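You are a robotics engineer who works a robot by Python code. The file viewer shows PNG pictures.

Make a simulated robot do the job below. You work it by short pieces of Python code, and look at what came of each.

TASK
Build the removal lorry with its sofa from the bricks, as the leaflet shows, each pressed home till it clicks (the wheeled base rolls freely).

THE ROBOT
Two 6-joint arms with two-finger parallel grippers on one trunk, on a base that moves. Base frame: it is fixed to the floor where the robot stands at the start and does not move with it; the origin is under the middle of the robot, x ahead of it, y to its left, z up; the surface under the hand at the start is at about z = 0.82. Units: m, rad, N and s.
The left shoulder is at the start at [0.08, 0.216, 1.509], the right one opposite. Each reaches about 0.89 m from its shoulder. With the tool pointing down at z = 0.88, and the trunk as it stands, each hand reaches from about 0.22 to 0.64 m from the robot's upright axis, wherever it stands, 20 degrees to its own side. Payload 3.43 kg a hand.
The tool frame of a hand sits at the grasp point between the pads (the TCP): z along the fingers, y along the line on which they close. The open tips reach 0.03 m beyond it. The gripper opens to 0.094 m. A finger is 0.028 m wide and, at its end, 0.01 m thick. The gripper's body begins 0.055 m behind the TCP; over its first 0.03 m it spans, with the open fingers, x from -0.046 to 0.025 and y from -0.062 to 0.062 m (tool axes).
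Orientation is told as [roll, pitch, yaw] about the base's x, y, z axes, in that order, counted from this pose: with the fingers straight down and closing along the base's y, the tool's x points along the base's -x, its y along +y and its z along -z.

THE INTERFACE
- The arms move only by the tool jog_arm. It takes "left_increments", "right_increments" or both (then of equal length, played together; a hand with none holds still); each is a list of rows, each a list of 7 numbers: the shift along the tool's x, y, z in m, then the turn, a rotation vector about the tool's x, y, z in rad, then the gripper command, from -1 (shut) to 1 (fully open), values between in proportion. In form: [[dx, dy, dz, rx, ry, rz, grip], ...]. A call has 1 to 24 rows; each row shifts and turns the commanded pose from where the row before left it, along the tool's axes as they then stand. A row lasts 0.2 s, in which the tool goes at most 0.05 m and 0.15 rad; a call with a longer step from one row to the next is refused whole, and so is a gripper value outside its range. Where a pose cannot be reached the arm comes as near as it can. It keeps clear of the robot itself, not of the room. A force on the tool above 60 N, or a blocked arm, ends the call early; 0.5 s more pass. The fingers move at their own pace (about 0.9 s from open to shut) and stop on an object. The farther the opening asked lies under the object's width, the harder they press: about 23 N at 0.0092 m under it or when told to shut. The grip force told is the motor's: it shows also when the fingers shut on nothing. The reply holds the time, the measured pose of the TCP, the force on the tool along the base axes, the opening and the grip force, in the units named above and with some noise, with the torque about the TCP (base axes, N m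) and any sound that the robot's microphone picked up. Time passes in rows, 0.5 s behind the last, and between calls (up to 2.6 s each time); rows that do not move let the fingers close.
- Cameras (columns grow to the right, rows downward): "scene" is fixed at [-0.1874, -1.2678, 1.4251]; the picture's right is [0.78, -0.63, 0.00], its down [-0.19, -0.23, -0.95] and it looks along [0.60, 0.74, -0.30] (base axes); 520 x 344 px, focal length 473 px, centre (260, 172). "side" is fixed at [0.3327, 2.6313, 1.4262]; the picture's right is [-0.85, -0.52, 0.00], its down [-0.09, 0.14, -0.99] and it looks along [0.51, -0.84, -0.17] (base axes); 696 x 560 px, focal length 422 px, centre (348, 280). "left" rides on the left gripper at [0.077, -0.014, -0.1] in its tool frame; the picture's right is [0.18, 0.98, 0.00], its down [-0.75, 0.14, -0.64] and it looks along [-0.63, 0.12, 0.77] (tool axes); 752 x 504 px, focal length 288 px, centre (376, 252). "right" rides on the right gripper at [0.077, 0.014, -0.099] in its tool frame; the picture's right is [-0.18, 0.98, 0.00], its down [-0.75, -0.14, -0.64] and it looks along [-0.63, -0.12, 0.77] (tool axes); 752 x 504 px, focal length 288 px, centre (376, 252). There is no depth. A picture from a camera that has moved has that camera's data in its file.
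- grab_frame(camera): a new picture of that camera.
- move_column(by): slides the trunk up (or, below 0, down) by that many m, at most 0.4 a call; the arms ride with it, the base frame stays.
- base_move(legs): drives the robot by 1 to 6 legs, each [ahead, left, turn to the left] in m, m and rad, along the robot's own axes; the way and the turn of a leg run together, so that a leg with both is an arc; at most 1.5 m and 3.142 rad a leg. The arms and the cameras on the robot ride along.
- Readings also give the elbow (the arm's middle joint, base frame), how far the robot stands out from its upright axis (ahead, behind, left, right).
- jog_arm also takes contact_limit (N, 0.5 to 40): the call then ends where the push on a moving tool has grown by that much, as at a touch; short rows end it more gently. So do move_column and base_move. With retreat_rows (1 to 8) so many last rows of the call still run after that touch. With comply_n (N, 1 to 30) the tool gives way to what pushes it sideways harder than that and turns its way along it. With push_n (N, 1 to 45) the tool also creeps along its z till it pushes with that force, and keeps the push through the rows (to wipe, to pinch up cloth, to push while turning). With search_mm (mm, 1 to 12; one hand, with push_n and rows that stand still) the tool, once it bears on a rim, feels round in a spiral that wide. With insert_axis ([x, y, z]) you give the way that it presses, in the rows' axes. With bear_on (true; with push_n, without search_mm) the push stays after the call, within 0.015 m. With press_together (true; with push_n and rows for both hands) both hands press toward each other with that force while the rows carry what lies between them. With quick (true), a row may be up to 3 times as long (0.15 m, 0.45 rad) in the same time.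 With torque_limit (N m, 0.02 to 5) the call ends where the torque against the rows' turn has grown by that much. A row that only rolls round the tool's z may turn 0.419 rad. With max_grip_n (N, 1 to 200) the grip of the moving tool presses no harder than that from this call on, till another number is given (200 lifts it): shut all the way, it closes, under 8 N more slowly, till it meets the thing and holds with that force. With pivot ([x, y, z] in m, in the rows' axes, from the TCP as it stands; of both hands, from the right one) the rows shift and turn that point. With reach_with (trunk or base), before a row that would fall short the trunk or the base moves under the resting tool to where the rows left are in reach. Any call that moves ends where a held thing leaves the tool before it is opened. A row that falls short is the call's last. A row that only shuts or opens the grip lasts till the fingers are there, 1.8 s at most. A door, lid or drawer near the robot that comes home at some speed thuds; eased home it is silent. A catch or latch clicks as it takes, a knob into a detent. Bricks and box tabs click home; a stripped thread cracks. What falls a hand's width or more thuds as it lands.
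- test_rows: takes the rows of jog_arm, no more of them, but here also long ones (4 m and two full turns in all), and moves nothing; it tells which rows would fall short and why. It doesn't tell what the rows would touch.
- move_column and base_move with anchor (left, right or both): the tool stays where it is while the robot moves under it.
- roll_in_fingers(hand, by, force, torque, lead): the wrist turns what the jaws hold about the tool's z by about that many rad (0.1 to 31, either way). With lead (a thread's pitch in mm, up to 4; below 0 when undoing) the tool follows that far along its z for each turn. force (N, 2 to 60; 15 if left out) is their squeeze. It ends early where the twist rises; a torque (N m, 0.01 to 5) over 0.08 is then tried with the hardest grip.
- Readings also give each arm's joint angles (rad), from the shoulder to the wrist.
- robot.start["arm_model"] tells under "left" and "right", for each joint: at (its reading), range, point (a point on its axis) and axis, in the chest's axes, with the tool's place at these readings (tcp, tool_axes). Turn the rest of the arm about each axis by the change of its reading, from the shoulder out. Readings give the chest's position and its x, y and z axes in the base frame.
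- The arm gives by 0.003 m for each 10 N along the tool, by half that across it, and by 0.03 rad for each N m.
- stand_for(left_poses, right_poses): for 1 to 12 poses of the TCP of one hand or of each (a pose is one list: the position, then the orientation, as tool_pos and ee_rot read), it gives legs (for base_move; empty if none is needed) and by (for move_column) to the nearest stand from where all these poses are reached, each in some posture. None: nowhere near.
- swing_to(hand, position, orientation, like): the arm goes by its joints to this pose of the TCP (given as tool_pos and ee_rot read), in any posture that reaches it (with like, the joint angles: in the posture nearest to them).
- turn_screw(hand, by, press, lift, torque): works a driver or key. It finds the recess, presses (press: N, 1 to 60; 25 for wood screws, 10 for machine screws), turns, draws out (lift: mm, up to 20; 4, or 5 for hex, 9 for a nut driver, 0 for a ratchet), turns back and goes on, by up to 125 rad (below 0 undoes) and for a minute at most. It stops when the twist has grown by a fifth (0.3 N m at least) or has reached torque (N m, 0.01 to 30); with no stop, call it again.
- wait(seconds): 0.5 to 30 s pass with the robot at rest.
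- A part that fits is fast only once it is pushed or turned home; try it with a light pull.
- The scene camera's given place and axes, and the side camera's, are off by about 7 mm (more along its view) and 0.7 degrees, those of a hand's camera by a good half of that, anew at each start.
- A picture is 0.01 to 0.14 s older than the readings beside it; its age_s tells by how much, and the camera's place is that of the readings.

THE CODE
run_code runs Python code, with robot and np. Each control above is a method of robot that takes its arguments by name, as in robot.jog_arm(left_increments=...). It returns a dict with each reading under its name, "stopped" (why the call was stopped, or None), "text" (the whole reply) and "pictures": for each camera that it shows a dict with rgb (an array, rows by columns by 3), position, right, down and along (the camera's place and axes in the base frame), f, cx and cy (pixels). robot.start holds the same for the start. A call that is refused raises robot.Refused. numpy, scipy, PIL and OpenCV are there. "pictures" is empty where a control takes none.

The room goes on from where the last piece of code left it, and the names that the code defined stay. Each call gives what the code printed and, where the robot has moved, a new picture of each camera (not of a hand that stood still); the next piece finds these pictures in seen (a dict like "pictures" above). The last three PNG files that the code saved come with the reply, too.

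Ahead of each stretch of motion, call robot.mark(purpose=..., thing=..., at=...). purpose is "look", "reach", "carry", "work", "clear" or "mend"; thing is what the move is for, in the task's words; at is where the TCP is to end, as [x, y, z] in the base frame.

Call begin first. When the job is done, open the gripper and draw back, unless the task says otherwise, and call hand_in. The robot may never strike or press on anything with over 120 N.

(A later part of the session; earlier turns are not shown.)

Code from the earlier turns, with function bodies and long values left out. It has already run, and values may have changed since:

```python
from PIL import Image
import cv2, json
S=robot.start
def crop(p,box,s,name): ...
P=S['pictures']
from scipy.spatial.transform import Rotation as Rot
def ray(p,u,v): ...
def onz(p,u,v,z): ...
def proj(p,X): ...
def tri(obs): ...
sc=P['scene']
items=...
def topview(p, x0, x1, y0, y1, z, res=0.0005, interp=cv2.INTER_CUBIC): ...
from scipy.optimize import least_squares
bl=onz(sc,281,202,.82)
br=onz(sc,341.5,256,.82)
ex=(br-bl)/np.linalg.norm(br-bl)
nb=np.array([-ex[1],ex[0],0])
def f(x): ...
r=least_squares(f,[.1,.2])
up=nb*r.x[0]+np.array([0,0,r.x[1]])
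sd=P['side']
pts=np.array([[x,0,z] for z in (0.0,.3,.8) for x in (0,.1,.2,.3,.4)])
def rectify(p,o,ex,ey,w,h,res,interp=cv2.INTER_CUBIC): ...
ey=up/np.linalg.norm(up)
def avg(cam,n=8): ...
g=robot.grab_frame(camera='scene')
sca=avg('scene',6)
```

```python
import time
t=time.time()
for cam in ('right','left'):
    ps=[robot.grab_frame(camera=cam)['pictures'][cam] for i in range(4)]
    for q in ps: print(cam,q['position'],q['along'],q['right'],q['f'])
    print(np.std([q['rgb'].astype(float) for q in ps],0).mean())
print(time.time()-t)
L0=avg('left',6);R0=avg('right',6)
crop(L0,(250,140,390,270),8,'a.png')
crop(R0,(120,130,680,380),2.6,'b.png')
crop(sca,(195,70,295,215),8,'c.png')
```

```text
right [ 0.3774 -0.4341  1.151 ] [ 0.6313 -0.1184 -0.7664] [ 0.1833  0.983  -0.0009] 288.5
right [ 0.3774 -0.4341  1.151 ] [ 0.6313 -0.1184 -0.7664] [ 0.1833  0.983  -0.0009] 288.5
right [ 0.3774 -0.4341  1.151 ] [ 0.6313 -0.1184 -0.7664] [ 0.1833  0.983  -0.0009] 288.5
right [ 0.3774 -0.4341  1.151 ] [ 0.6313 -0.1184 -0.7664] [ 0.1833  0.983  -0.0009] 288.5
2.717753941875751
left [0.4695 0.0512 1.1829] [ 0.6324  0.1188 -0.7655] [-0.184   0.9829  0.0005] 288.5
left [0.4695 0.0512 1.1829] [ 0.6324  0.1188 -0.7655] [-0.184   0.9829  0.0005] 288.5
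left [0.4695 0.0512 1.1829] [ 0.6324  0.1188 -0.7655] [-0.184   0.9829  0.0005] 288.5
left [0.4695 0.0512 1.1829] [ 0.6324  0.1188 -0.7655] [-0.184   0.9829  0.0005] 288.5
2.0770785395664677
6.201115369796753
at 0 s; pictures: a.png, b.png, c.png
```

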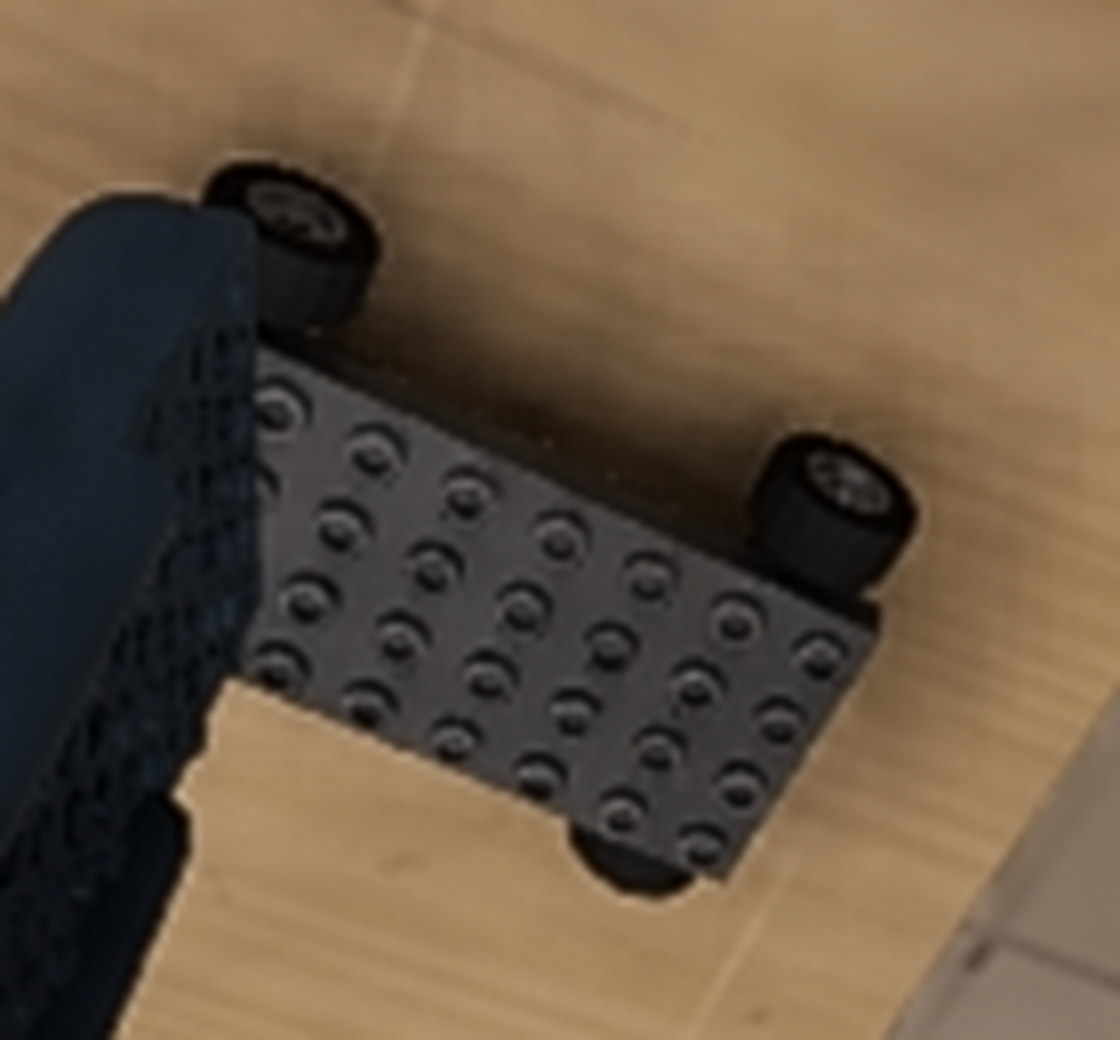

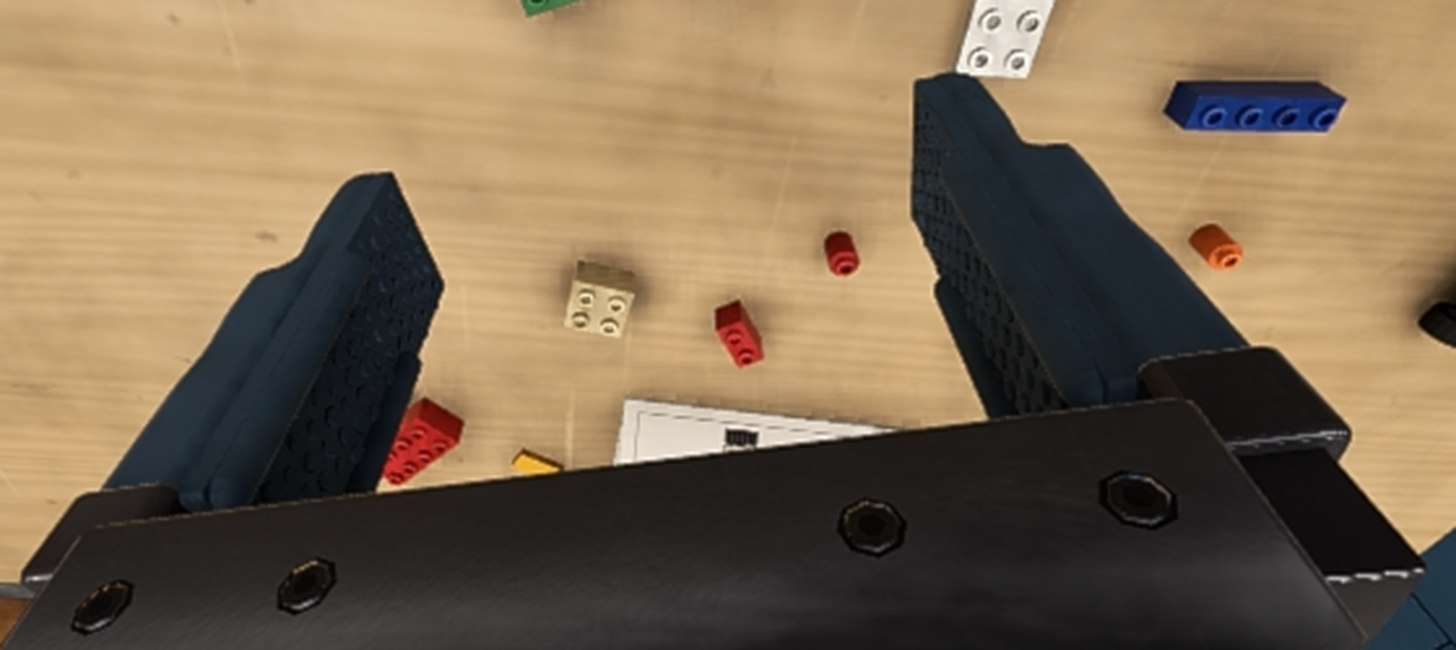

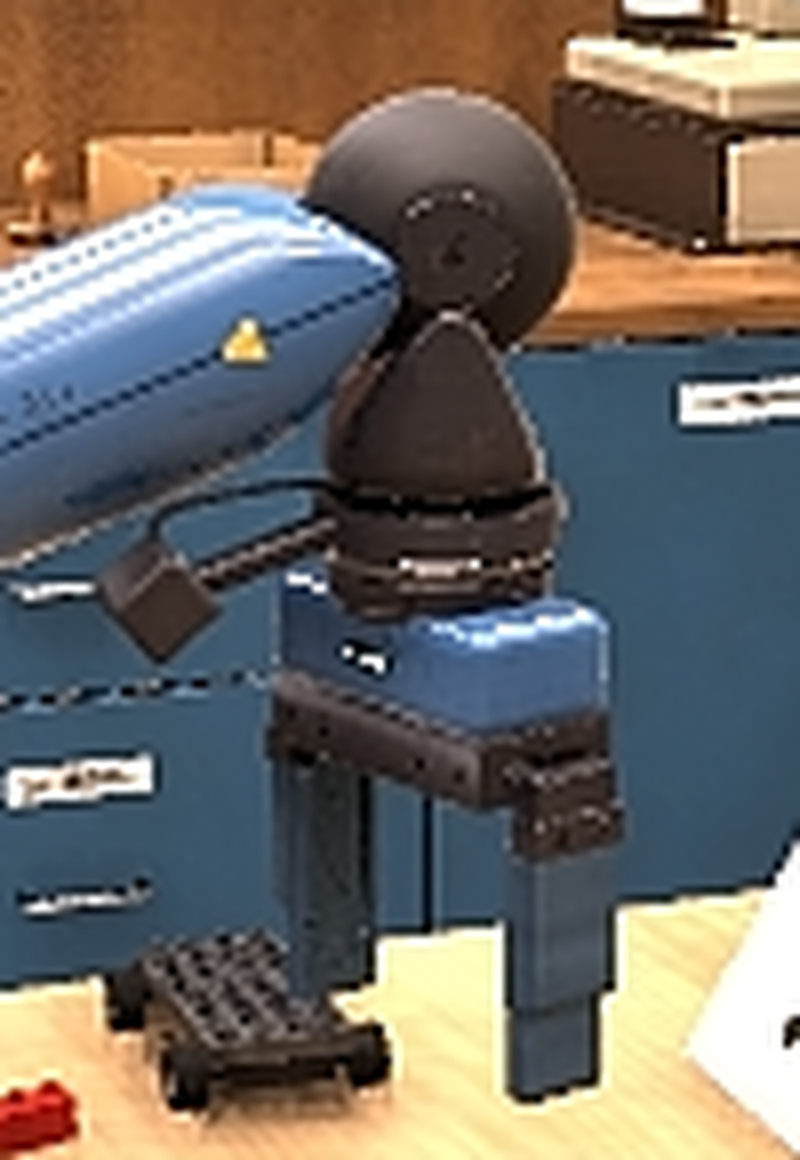

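```python
R_down=np.array([[-1,0,0],[0,1,0],[0,0,-1.]])
def Rof(rpy): return Rot.from_euler('xyz',rpy).as_matrix()@R_down
def rpyof(R): return Rot.from_matrix(R@R_down.T).as_euler('xyz')
def intool(p,pos,R):
    q=dict(p);q['position']=R.T@(np.array(p['position'])-pos)
    for k in('right','down','along'):q[k]=R.T@np.array(p[k])
    return q
def ony(p,u,v,y):
    o,d=ray(p,u,v); return o+d*(y-o[1])/d[1]
q=intool(R0,np.array(S['right_tool_pos']),Rof(S['right_ee_rot']));print(q['position'],q['right'],q['down'],q['along'])
for (u,v,y) in [(390,172,-.047),(443,286,-.047),(914,80,.047),(913,218,.047),(368,258,-.047),(420,358,-.047),(936,286,.047)]:
    print(ony(q,120+u/2.6,130+v/2.6,y))
ql=intool(L0,np.array(S['left_tool_pos']),Rof(S['left_ee_rot']));print(ql['position'],ql['right'],ql['down'],ql['along'])
for (u,v,y) in [(250+254/8,140+212/8,-.047),(250+262/8,140+610/8,-.047),(471,202,.047),(455,243,.047)]: print(ony(ql,u,v,y))
# base fit: (col,row) -> px
obs={(0,0):(818,661),(1,0):(737,622),(2,0):(650,581),(3,0):(561,540),(4,0):(468,497),(5,0):(375,454),(6,0):(277,412),(0,3):(703,848),(1,3):(622,816),(2,3):(540,780),(3,3):(455,743),(4,3):(369,708),(5,3):(276,670),(0,1):(779,725),(0,2):(740,790),(5,1):(342,530),(5,2):(308,602)}
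def lor(x,c,r,z=0):
    cx,cy,cz,th=x[:4]; tx=np.array([np.cos(th),np.sin(th),0]);ty=np.array([-np.sin(th),np.cos(th),0])
    return np.array([cx,cy,cz+z])+tx*(r-1.5)*.016+ty*(3.5-c)*.016
def f(x): return np.concatenate([proj(L0,lor(x,c,r))[0]-[250+u/8,140+v/8] for (c,r),(u,v) in obs.items()])
r=least_squares(f,[.7,0,.85,-.3]);print(r.x,np.degrees(r.x[3]),r.fun.std());B0=r.x
AM=S['arm_model']
def fk(side,qv,allp=False):
    m=AM[side];R=np.eye(3);t=np.zeros(3);pts=[]
    for i in range(7):
        a=np.array(m['axis'][i]);p=np.array(m['point'][i]);pts.append(R@p+t)
        if np.linalg.norm(a)<.5: continue
        Ri=Rot.from_rotvec(a/np.linalg.norm(a)*(qv[i]-m['at'][i])).as_matrix()
        t=t+R@(p-Ri@p);R=R@Ri
    pos=R@np.array(m['tcp'])+t;Rt=R@np.array(m['tool_axes']).T
    return (pos,Rt,np.array(pts)) if allp else (pos,Rt)
idx=[0,1,3,4,5,6]
def ik(side,pos,R,stand,q0=None):
    x,y,h,z=stand;Rc=Rot.from_euler('z',h).as_matrix()
    pc=Rc.T@(np.array(pos)-[x,y,z]);Rt=Rc.T@R
    rg=np.array(AM[side]['range'])[idx]
    q0=np.array(AM[side]['at'] if q0 is None else q0)
    def f(v):
        qq=np.zeros(7);qq[idx]=v;p,Rr=fk(side,qq)
        return np.r_[p-pc,.2*Rot.from_matrix(Rr@Rt.T).as_rotvec()]
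    r=least_squares(f,np.clip(q0[idx],rg[:,0]+1e-4,rg[:,1]-1e-4),bounds=(rg[:,0],rg[:,1]))
    qq=np.zeros(7);qq[idx]=r.x
    return qq,np.linalg.norm(r.fun)
print(fk('right',S['right_joint angles'])[0]+S['chest position'])
for n,(u,v,z) in dict(red24=(283,298,.84),yellow=(327,308,.826),tan=(350.5,250,.843),rr=(444,231,.843),win=(413.5,90,.863),plate=(512,130,.831),green=(330,116,.843)).items(): print(n,onz(R0,u,v,z))
for n,(u,v,z) in dict(red14=(292.5,101.5,.843),blue24=(80,168,.843),blue14=(112,73,.843),orange=(141.5,148.5,.843)).items(): print(n,onz(L0,u,v,z))
```

```text
[ 0.0763  0.0131 -0.0992] [-0.1833  0.983   0.0007] [-0.7529 -0.14   -0.6431] [-0.6321 -0.1184  0.7658]
[ 0.0206 -0.047   0.019 ]
[-0.0049 -0.047   0.0186]
[0.015  0.047  0.0315]
[-0.0133  0.047   0.0294]
[ 0.0159 -0.047  -0.0006]
[-0.006  -0.047  -0.0012]
[-0.0172  0.047   0.0119]
[ 0.0781 -0.0143 -0.0997] [ 0.183   0.9831 -0.0001] [-0.7513  0.1398 -0.645 ] [-0.634   0.1182  0.7642]
[ 0.0151 -0.047   0.028 ]
[-0.0123 -0.047   0.0274]
[0.013  0.047  0.0289]
[-0.0116  0.047   0.0258]
[ 0.6996  0.0001  0.8539 -0.3335] -19.11091822669304 0.12937596517333605
[ 0.4541 -0.4485  1.0516]
red24 [ 0.7018 -0.6485  0.84  ]
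yellow [ 0.7555 -0.5924  0.826 ]
tan [ 0.6211 -0.5157  0.843 ]
rr [ 0.612  -0.3873  0.843 ]
win [ 0.4367 -0.4116  0.863 ]
plate [ 0.5004 -0.3095  0.831 ]
green [ 0.4485 -0.4944  0.843 ]
red14 [ 0.56   -0.0226  0.843 ]
blue24 [ 0.6842 -0.2806  0.843 ]
blue14 [ 0.5669 -0.202   0.843 ]
orange [ 0.6441 -0.1979  0.843 ]
at 0 s; pictures: none, as the robot has not moved
```

```python
TH=-0.3335;TX=np.array([np.cos(TH),np.sin(TH),0]);TY=np.array([-np.sin(TH),np.cos(TH),0]);UP=np.array([0,0,1.])
stand=(.225,-.10,0,1.508-.085)
YP=TH+np.pi/2
picks=dict(red24=(.712,-.66,44),blue24=(.684,-.28,-10),tan=(.621,-.516,-31),yellow=(.756,-.592,51),blue14=(.567,-.202,-10),red14=(.56,-.023,89),rr1=(.612,-.387,71),rr2=(.628,-.65,71),win=(.437,-.412,53),plate=(.5,-.31,77),orange=(.644,-.198,71))
for n,(x,y,a) in picks.items():
    for z in(.853,.93):
        qq,e=ik('right',[x,y,z],Rof([0,0,np.radians(a)]),stand);print(n,z,qq.round(2),round(e,4))
for c,z,yw in[(0.5,.885,YP),(0,.94,YP),(3.5,.885,TH),(6.5,.885,YP),(7,.95,YP),(7,.985,YP)]:
    p=lor(B0,c,1.5);p[2]=z
    qq,e=ik('right',p,Rof([0,0,yw]),stand);print(c,z,qq.round(2),round(e,4))
def holdpose(B,t=np.radians(76),az=0,v=-.0255,u=.008,lift=0):
    a=TX*np.cos(az)-TY*np.sin(az)
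    z=a*np.sin(t)-UP*np.cos(t);x=a*np.cos(t)+UP*np.sin(t);y=np.cross(z,x);R=np.c_[x,y,z]
    c=np.array(B[:3])+TX*v+TY*u+UP*lift
    return c-R@np.array([-.014,.052,.03]),R
hp,hR=holdpose(B0,lift=.03);print(hp,rpyof(hR))
for q0 in([0,-.3,0,1.5,1.5,-.4,1.5],[0,-.3,0,1.5,-1.5,-.4,-1.5],[0,-.3,0,1.5,1.5,.4,1.5],[0,-.3,0,1.5,-1.5,.4,-1.5]):
    print(ik('left',hp,hR,stand,q0))
```

```text
red24 0.853 [ 0.7   0.56  0.    0.88  0.   -1.44 -1.47] 0.0
red24 0.93 [ 0.7   0.53  0.    1.18  0.   -1.71 -1.47] 0.0
blue24 0.853 [-0.09  0.07  0.    1.6   0.   -1.67  0.27] 0.0
blue24 0.93 [-0.09  0.09  0.    1.82  0.   -1.91  0.27] 0.0
tan 0.853 [ 0.56  0.05  0.    1.62  0.   -1.67 -0.02] 0.0
tan 0.93 [ 0.56  0.07  0.    1.84  0.   -1.91 -0.02] 0.0
yellow 0.853 [ 0.55  0.54  0.    0.91  0.   -1.45 -1.44] 0.0
yellow 0.93 [ 0.55  0.51  0.    1.21  0.   -1.72 -1.44] 0.0
blue14 0.853 [-0.41 -0.19  0.    1.87  0.   -1.68  0.58] 0.0
blue14 0.93 [-0.41 -0.17  0.    2.09  0.   -1.92  0.58] 0.0
red14 0.853 [-0.85  0.09  0.    1.58  0.   -1.66 -0.7 ] 0.0
red14 0.93 [-0.85  0.11  0.    1.79  0.   -1.9  -0.7 ] 0.0
rr1 0.853 [ 0.23 -0.11  0.    1.8   0.   -1.68 -1.47] 0.0
rr1 0.93 [ 0.23 -0.09  0.    2.01  0.   -1.93 -1.47] 0.0
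rr2 0.853 [ 0.8   0.31  0.    1.27  0.   -1.59 -2.04] 0.0
rr2 0.93 [ 0.8   0.32  0.    1.51  0.   -1.83 -2.04] 0.0
win 0.853 [ 0.63 -0.54  0.    2.12  0.   -1.58 -1.55] 0.0
win 0.93 [ 0.63 -0.54  0.    2.36  0.   -1.82 -1.55] 0.0
plate 0.853 [-0.03 -0.45  0.    2.06  0.   -1.62 -1.32] 0.0
plate 0.93 [-0.03 -0.44  0.    2.3   0.   -1.86 -1.32] 0.0
orange 0.853 [-0.33  0.01  0.    1.67  0.   -1.68 -0.91] 0.0
orange 0.93 [-0.33  0.03  0.    1.89  0.   -1.92 -0.91] 0.0
0.5 0.885 [-0.72  0.59  0.    0.94  0.   -1.52 -0.52] 0.0
0 0.94 [-0.73  0.6   0.    1.09  0.   -1.69 -0.51] 0.0
3.5 0.885 [-0.67  0.44  0.    1.19  0.   -1.62  1.01] 0.0
6.5 0.885 [-0.62  0.31  0.    1.38  0.   -1.69 -0.62] 0.0
7 0.95 [-0.61  0.31  0.    1.58  0.   -1.89 -0.63] 0.0
7 0.985 [-0.61  0.34  0.    1.66  0.   -1.99 -0.63] 0.0
[0.6709 0.0736 0.9048] [0.     1.3265 2.8081]
(array([ 0.1283, -0.424 ,  0.    ,  1.7151,  1.5873, -0.4473,  1.4327]), np.float64(8.4416895675376e-15))
(array([ 0.1285, -0.424 ,  0.    ,  1.7146, -1.5538,  0.4472, -1.7096]), np.float64(1.50980200795293e-12))
(array([ 0.1283, -0.424 ,  0.    ,  1.7151,  1.5873, -0.4473,  1.4327]), np.float64(2.7964488481971702e-14))
(array([ 0.1285, -0.424 ,  0.    ,  1.7146, -1.5538,  0.4472, -1.7096]), np.float64(1.0807544935419553e-10))
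at 0 s; pictures: none, as the robot has not moved
```

```python
maskL=np.zeros((504,752),np.uint8)
cv2.fillPoly(maskL,[np.array([(55,504),(100,425),(140,392),(108,348),(135,300),(131,298),(155,267),(166,266),(222,194),(238,192),(258,166),(282,166),(282,215),(262,280),(255,294),(478,315),(455,243),(471,202),(490,204),(506,234),(524,241),(568,318),(580,318),(620,413),(608,420),(670,504)])],1)
def camat(ct,pos,R):
    q=dict(f=ct['f'],cx=ct['cx'],cy=ct['cy']);q['position']=pos+R@ct['position']
    for k in('right','down','along'):q[k]=R@ct[k]
    return q
G=np.array([bl+ex*a+ey*b for a in np.linspace(.03,.41,14) for b in np.linspace(.02,.26,9)])
def vis(pos,R):
    c=camat(ql,pos,R);uv=proj(c,G);fr=(G-c['position'])@c['along']>0
    ok=fr&(uv[:,0]>0)&(uv[:,0]<751)&(uv[:,1]>0)&(uv[:,1]<503)
    ok[ok]&=maskL[uv[ok,1].astype(int),uv[ok,0].astype(int)]==0
    J=np.stack([proj(c,G+ex*.001)-uv,proj(c,G+ey*.001)-uv],-1);s=np.linalg.svd(J)[1][:,1]
    return ok.mean(),(np.median(s[ok]) if ok.any() else 0)
qa=np.array(S['left_joint angles']);qb=ik('left',hp,hR,stand,[0,-.3,0,1.5,1.5,-.4,1.5])[0]
ch=np.array([stand[0],stand[1],stand[3]])
for s in np.linspace(0,1,11):
    p,R=fk('left',qa+(qb-qa)*s);p=p+ch;print(round(s,1),p,R[:,2],R[:,0],np.round(vis(p,R),2))
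rng=np.random.default_rng(0);best=[]
for i in range(6000):
    s=rng.uniform(0,1,7);s[0]=rng.uniform(-.3,1);s[3]=rng.uniform(-1,3);qq=qa+(qb-qa)*s;p,R=fk('left',qq);p=p+ch
    if p[2]<.96 or p[2]>1.1 or p@TX>.8: continue
    v,r_=vis(p,R);best.append((v+r_*.5,v,r_,s,p,R,qq))
best.sort(key=lambda t:-t[0])
for b in best[:8]:print(round(b[1],2),round(b[2],2),b[3].round(2),b[4],b[5][:,2],b[5][:,0])
```

```text
0.0 [ 0.7714 -0.0347  0.9982] [-0.0015  0.0006 -1.    ] [-1.     -0.      0.0015] [0.25 1.2 ]
0.1 [ 0.7643 -0.0428  0.9652] [ 0.0355 -0.168  -0.9851] [-0.9938 -0.1099 -0.0171] [0.26 1.23]
0.2 [ 0.7548 -0.0519  0.9408] [ 0.0805 -0.3366 -0.9382] [-0.9688 -0.2476  0.0056] [0.29 1.28]
0.3 [ 0.7447 -0.0596  0.9251] [ 0.1412 -0.491  -0.8596] [-0.915  -0.3963  0.0761] [0.31 1.29]
0.4 [ 0.7356 -0.0634  0.9173] [ 0.2229 -0.6171 -0.7547] [-0.8232 -0.5338  0.1933] [0.3  1.26]
0.5 [ 0.7279 -0.0608  0.9154] [ 0.3272 -0.7016 -0.633 ] [-0.689  -0.6356  0.3483] [0.29 1.21]
0.6 [ 0.7215 -0.0503  0.9171] [ 0.4509 -0.7342 -0.5076] [-0.5152 -0.6785  0.5237] [0.25 1.12]
0.7 [ 0.7149 -0.0307  0.9194] [ 0.5855 -0.709  -0.3931] [-0.3136 -0.6452  0.6967] [0.18 1.01]
0.8 [ 0.7061 -0.0024  0.9195] [ 0.7184 -0.626  -0.3034] [-0.1045 -0.5284  0.8425] [0.2  0.91]
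0.9 [0.6924 0.0333 0.9151] [ 0.8342 -0.4913 -0.2505] [ 0.0856 -0.3335  0.9389] [0.37 0.78]
1.0 [0.6709 0.0736 0.9048] [ 0.9168 -0.3176 -0.2419] [ 0.2286 -0.0792  0.9703] [0.48 0.75]
0.95 0.72 [0.51 0.52 0.75 1.06 0.83 0.55 0.13] [ 0.7298 -0.1021  1.0318] [ 0.3672 -0.9137 -0.1742] [-0.8906 -0.3994  0.2177]
0.87 0.89 [ 0.1   0.54  0.14 -0.02  0.99  0.98  0.68] [ 0.7848 -0.1149  0.9999] [ 0.729  -0.6834 -0.0392] [-0.2861 -0.3562  0.8895]
0.94 0.73 [0.28 0.73 0.83 2.5  0.78 0.72 0.47] [ 0.6926 -0.111   1.0589] [ 0.5225 -0.8427 -0.13  ] [-0.7272 -0.52    0.4482]
0.96 0.67 [0.65 0.56 0.18 0.78 0.86 0.5  0.09] [ 0.7107 -0.0834  1.0054] [ 0.3342 -0.9269 -0.1708] [-0.8864 -0.3707  0.2772]
0.93 0.73 [0.25 0.85 0.14 2.92 0.82 0.98 0.84] [ 0.7105 -0.0594  1.0834] [ 0.7909 -0.6116  0.0206] [-0.3699 -0.4509  0.8123]
0.95 0.68 [0.07 0.88 0.29 1.94 0.9  0.91 0.99] [ 0.6664 -0.1054  1.0029] [ 0.6453 -0.7573 -0.1005] [-0.1358 -0.2432  0.9604]
0.93 0.72 [0.6  0.83 0.97 2.78 0.9  0.81 0.61] [ 0.7065 -0.0393  1.08  ] [ 0.7165 -0.6974  0.0157] [-0.5003 -0.4981  0.7082]
0.96 0.66 [0.44 0.93 0.03 2.69 0.87 0.76 0.63] [ 0.6531 -0.0727  1.0321] [ 0.6067 -0.789  -0.0969] [-0.4803 -0.461   0.7461]
at 0 s; pictures: none, as the robot has not moved
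```

```python
LOG=[];VIEWS=[]
def show(r,sides=('left','right')):
    global last
    last=r;LOG.append({k:v for k,v in r.items() if k!='pictures'})
    print('t',r.get('clock'),'stopped:',r['stopped'],'chest',r.get('chest position'))
    for s in sides:
        if s+'_tool_pos' in r: print(' ',s,r[s+'_tool_pos'],r[s+'_ee_rot'],'F',r[s+'_force'],'T',r[s+'_torque'],'w',r[s+'_grip_width'],r[s+'_gripper_force'])
    for k,v in r.items():
        if k not in S and k!='pictures': print('  ',k,':',v)
def view(side,tag,n=4):
    p=avg(side,n);p['tag']=tag;p['side']=side;p['tp']=np.array(last[side+'_tool_pos']);p['tR']=Rof(last[side+'_ee_rot']);p['w']=last[side+'_grip_width'];p['q']=np.array(last[side+'_joint angles']);p['chest']=np.array(last['chest position']);p['chestR']=np.array(last['chest axes']).T
    if 'CMD' in globals(): p['cmd']=(CMD[side][0].copy(),CMD[side][1].copy())
    VIEWS.append(p);return p
last=S
view('left','start');view('right','start')
robot.mark(purpose='reach',thing='bricks and wheeled base on the table',at=[.679,-.547,.967])
r=robot.base_move(legs=[[.225,-.10,0]]);show(r);print(r['text'])
view('left','drive');view('right','drive')
if not r['stopped']:
    r=robot.move_column(by=-.085);show(r)
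    view('left','col');view('right','col')
```

```text
t 2.9 stopped: None chest [0.2226, -0.0996, 1.5093]
  left [0.7715, -0.0362, 1.0845] [0.0, 0.002, -0.001] F [-0.5, -0.8, -0.9] T [0.03, -0.01, -0.02] w 0.0939 0.1
  right [0.6787, -0.5478, 1.0512] [0.0, 0.001, -0.001] F [-0.2, 0.3, -0.3] T [-0.03, 0.0, 0.01] w 0.094 0.1
clock: 2.9
left_tool_pos: [0.7715, -0.0362, 1.0845]
left_ee_rot: [0.0, 0.002, -0.001]
left_force: [-0.5, -0.8, -0.9]
left_torque: [0.03, -0.01, -0.02]
left_grip_width: 0.0939
left_gripper_force: 0.1
left_joint angles: [-0.312, 0.433, 0.0, 1.552, 0.0, -1.984, 0.312]
left_elbow: [0.4812, 0.0579, 1.195]
right_tool_pos: [0.6787, -0.5478, 1.0512]
right_ee_rot: [0.0, 0.001, -0.001]
right_force: [-0.2, 0.3, -0.3]
right_torque: [-0.03, 0.0, 0.01]
right_grip_width: 0.094
right_gripper_force: 0.1
right_joint angles: [0.555, 0.272, 0.0, 1.691, 0.0, -1.963, -0.555]
right_elbow: [0.4177, -0.3849, 1.167]
trunk travel left (down, up): [-0.84, 0.0]
robot x, y, heading: [0.2233, -0.0997, -0.004]
stands out: [0.596, 0.406, 0.374, 0.509]
chest position: [0.2226, -0.0996, 1.5093]
chest axes: [[1.0, -0.0017, 0.0007], [0.0017, 1.0, -0.0002], [-0.0007, 0.0002, 1.0]]
t 4.5 stopped: None chest [0.2243, -0.0998, 1.4227]
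  left [0.7726, -0.0364, 0.9989] [0.0, 0.003, -0.001] F [0.0, -0.1, -0.2] T [0.01, 0.02, 0.01] w 0.0939 0.1
  right [0.679, -0.5491, 0.9672] [0.0, 0.001, -0.001] F [0.1, -0.3, -0.5] T [0.01, -0.04, 0.01] w 0.094 0.0
at 5 s; pictures: scene, right, left, side
```

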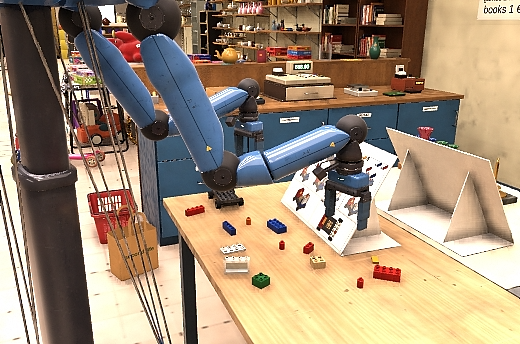

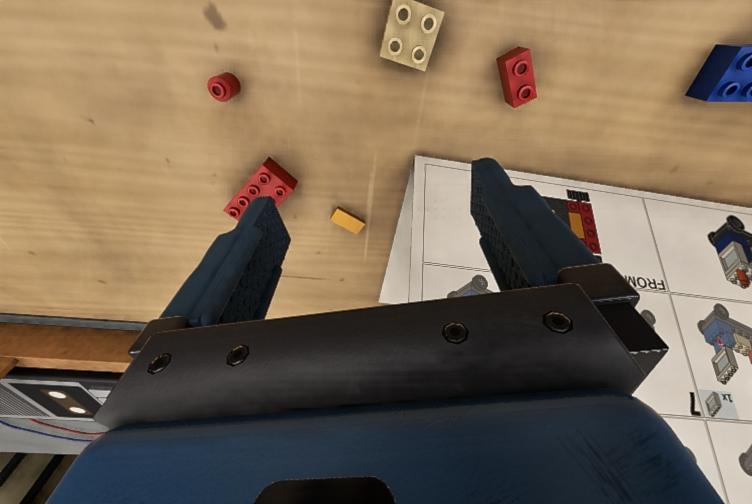

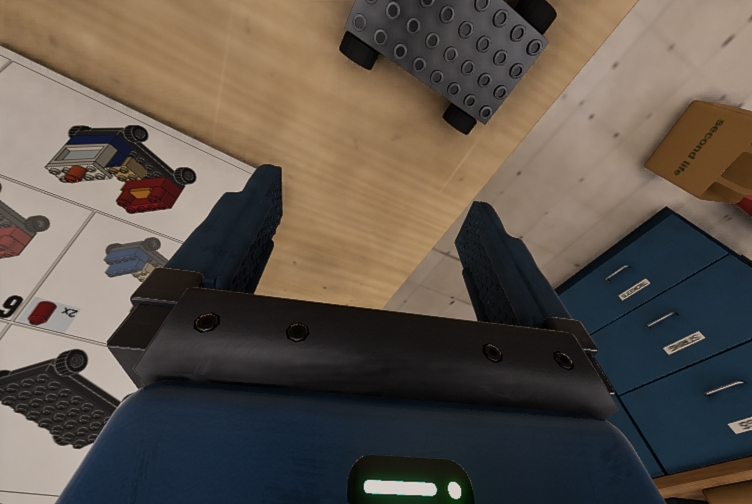

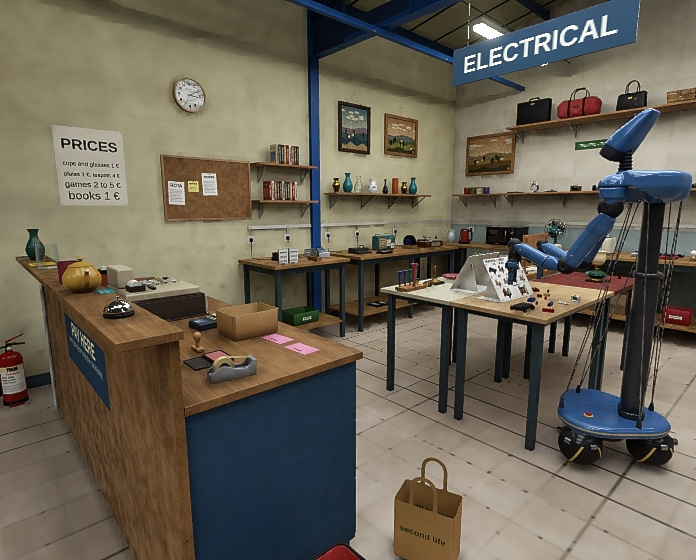

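```python
def V(side,tag): return [p for p in VIEWS if p['side']==side and p['tag']==tag][-1]
ims=[rectify(V(s,t),bl,ex,ey,(-.01,.45),(-.01,.32),.0005) for s,t in(('left','drive'),('left','col'),('right','drive'),('right','col'))]
Image.fromarray(np.vstack([np.hstack(ims[:2]),np.hstack(ims[2:])])).save('a.png')
Image.fromarray(rectify(V('left','col'),bl,ex,ey,(.03,.2),(0,.11),.00014)).save('b.png')
crop(V('right','drive'),(0,0,752,400),2,'c.png')
```

```text
at 5 s; pictures: a.png, b.png, c.png
```

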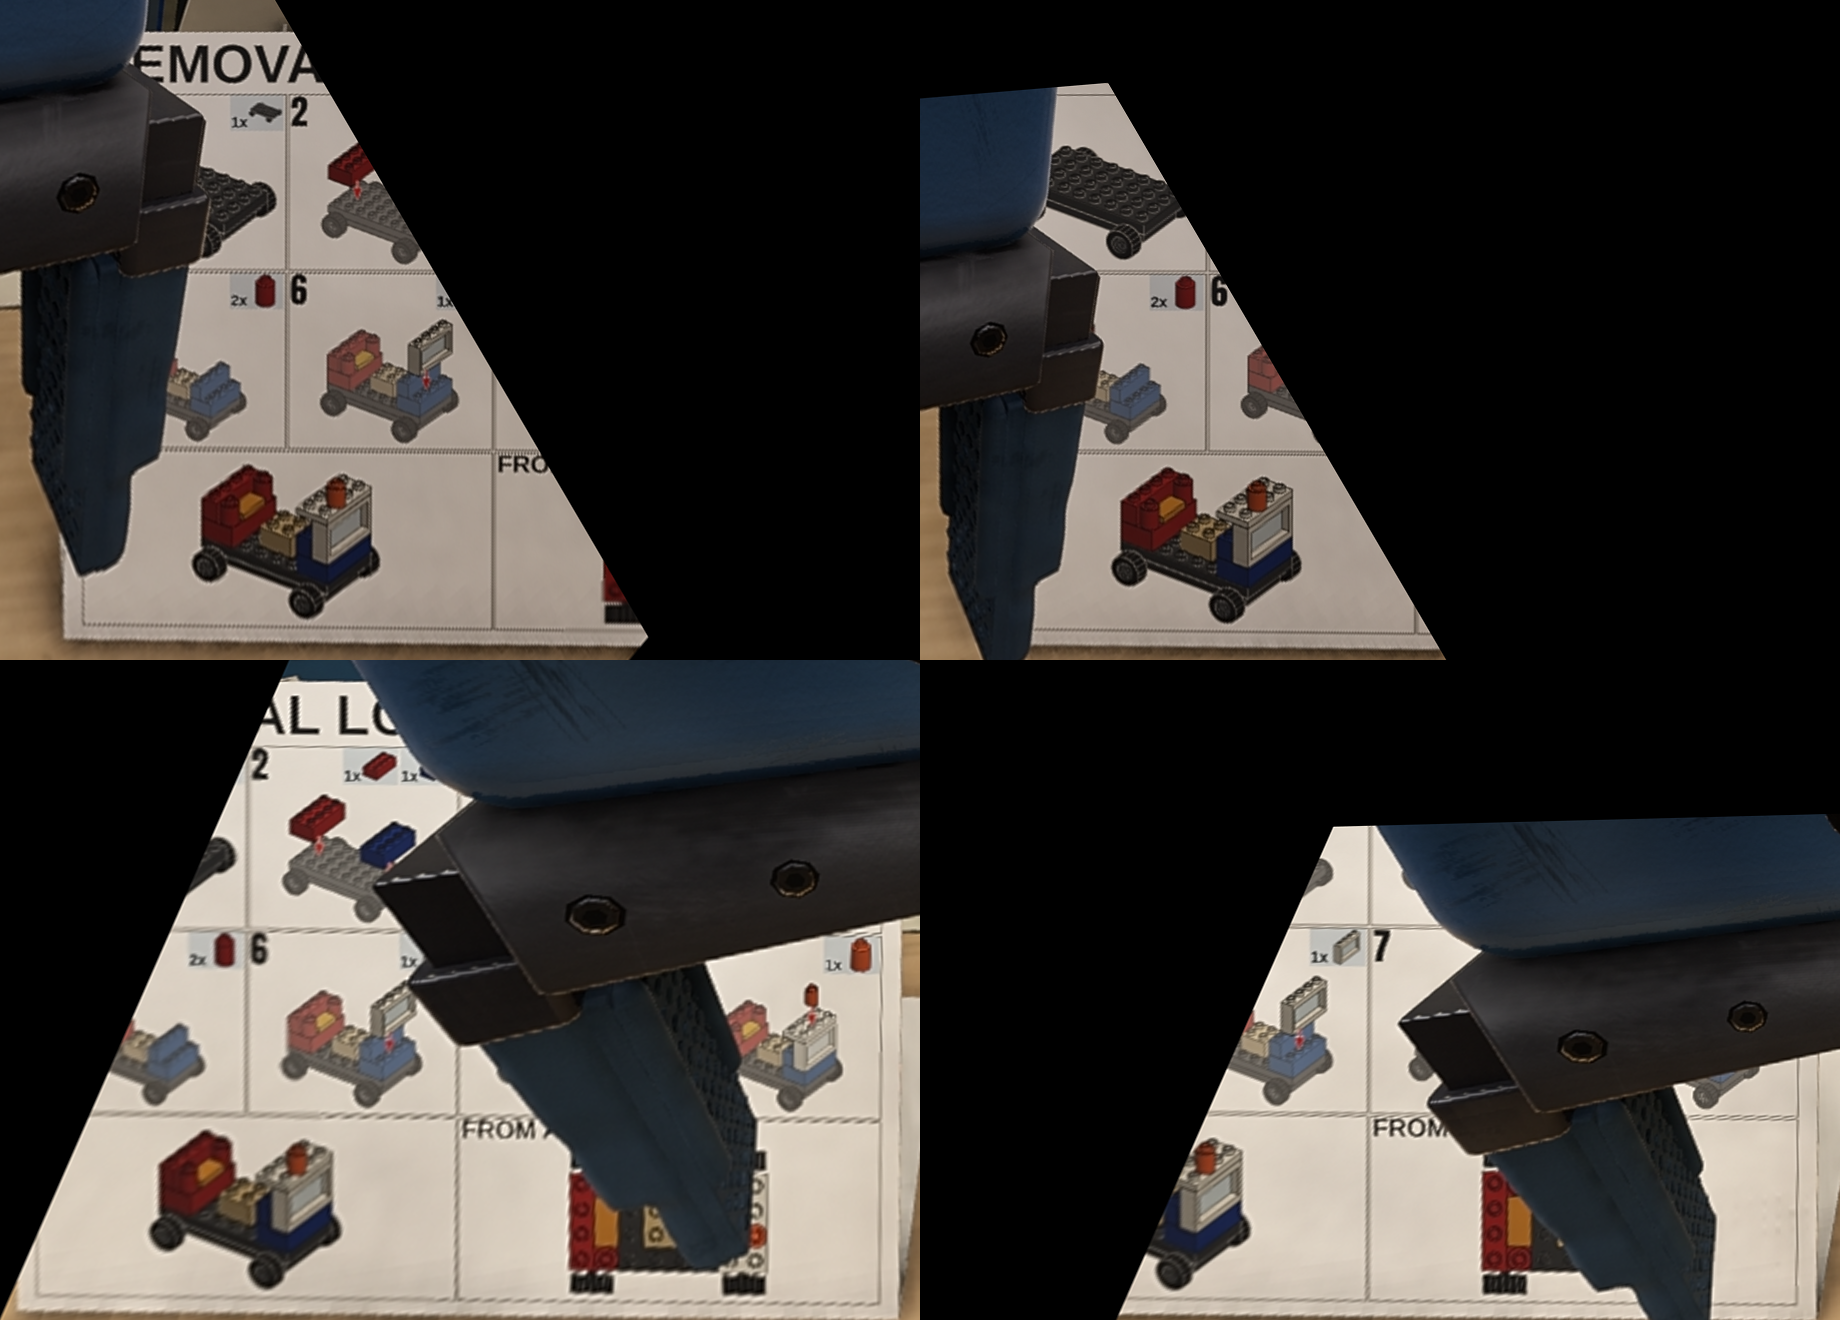

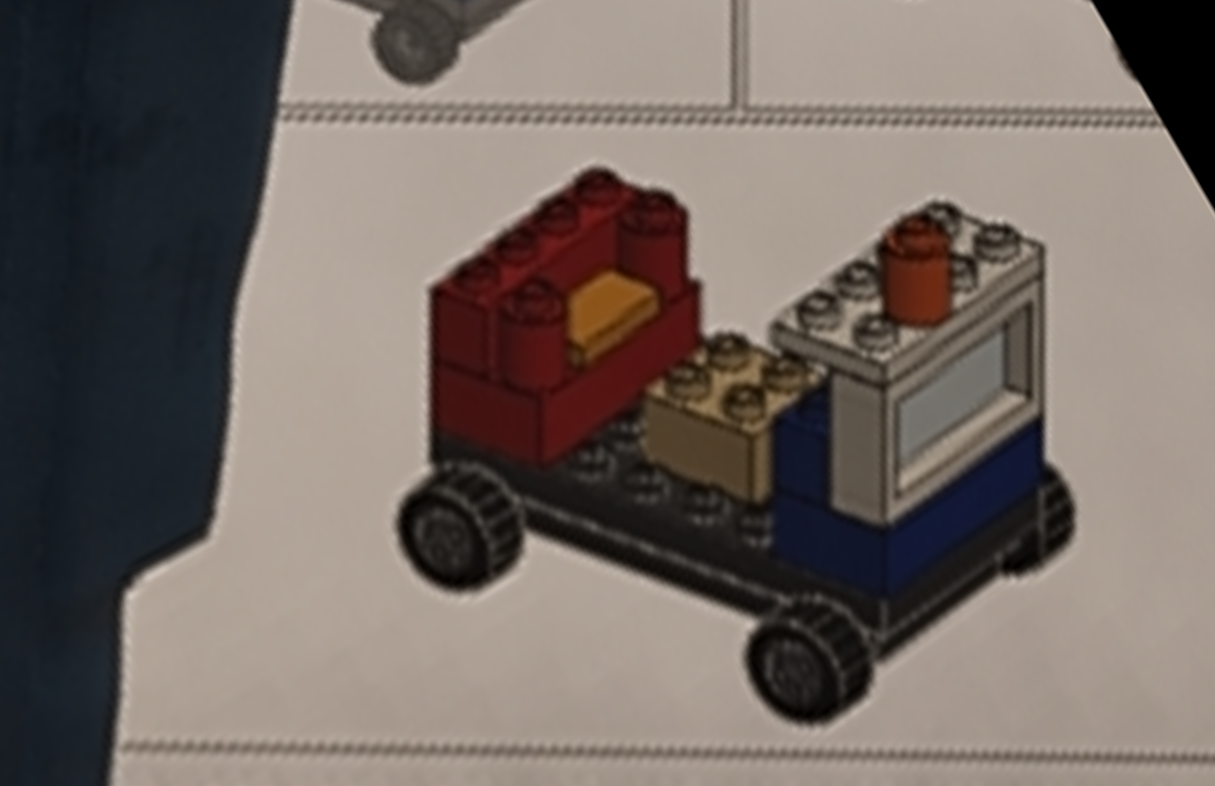

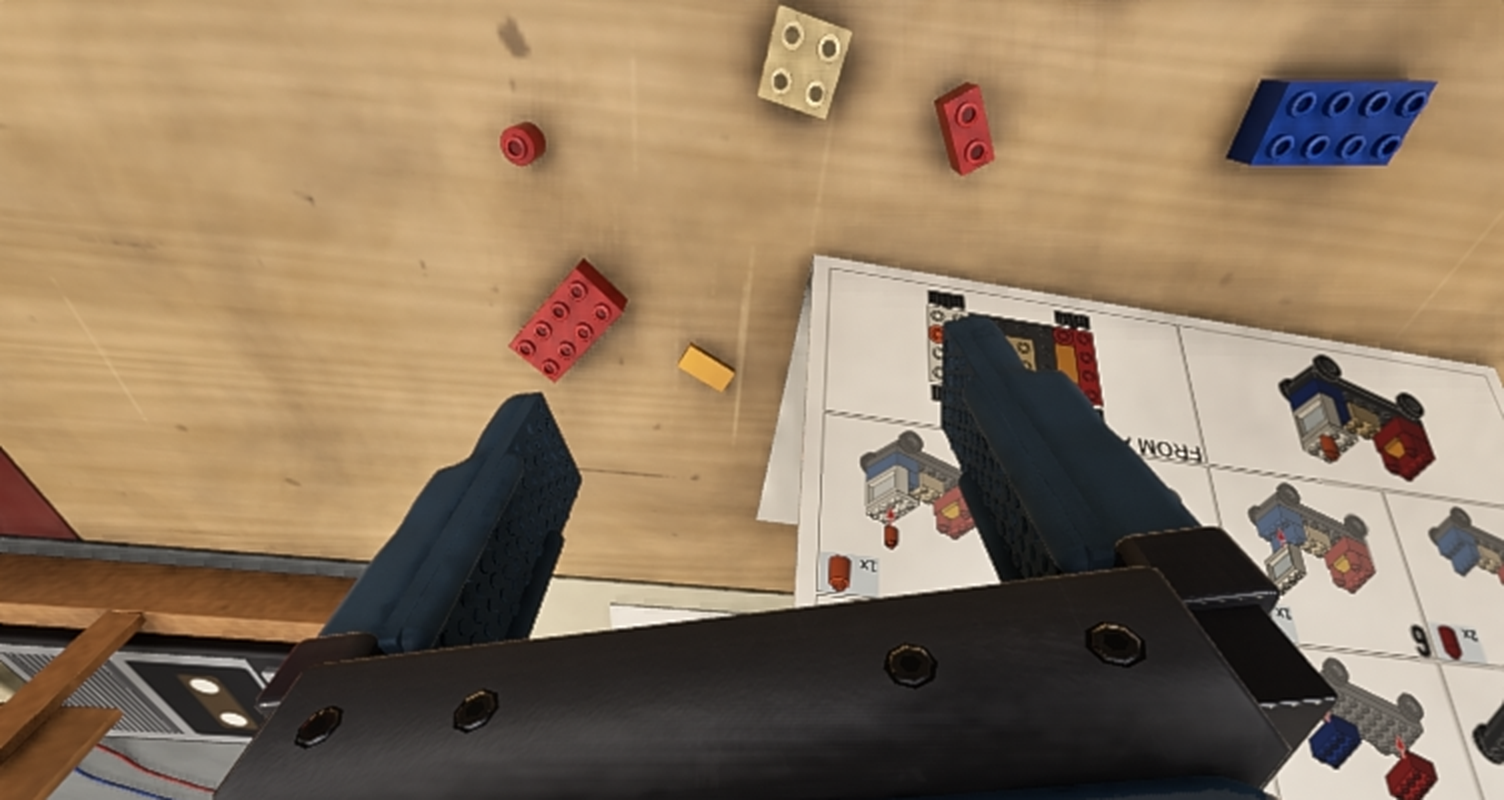

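```python
def mosaic(lst,name,s=8,gamma=1.):
    ims=[np.array(Image.fromarray(p['rgb']).crop(b).resize(((b[2]-b[0])*s,(b[3]-b[1])*s),Image.BICUBIC)) for p,b in lst]
    H=max(i.shape[0] for i in ims)
    im=np.hstack([np.pad(i,((0,H-i.shape[0]),(0,0),(0,0))) for i in ims])
    Image.fromarray((255*(im/255.)**gamma).astype(np.uint8)).save(name)
p=V('right','col')
mosaic([(p,(370,0,450,80)),(p,(485,35,550,115)),(p,(195,55,255,115))],'a.png')
mosaic([(p,(215,145,375,245))],'b.png')
mosaic([(V('left','col'),(330,0,570,145))],'c.png',6,.7)
```

```text
at 5 s; pictures: a.png, b.png, c.png
```

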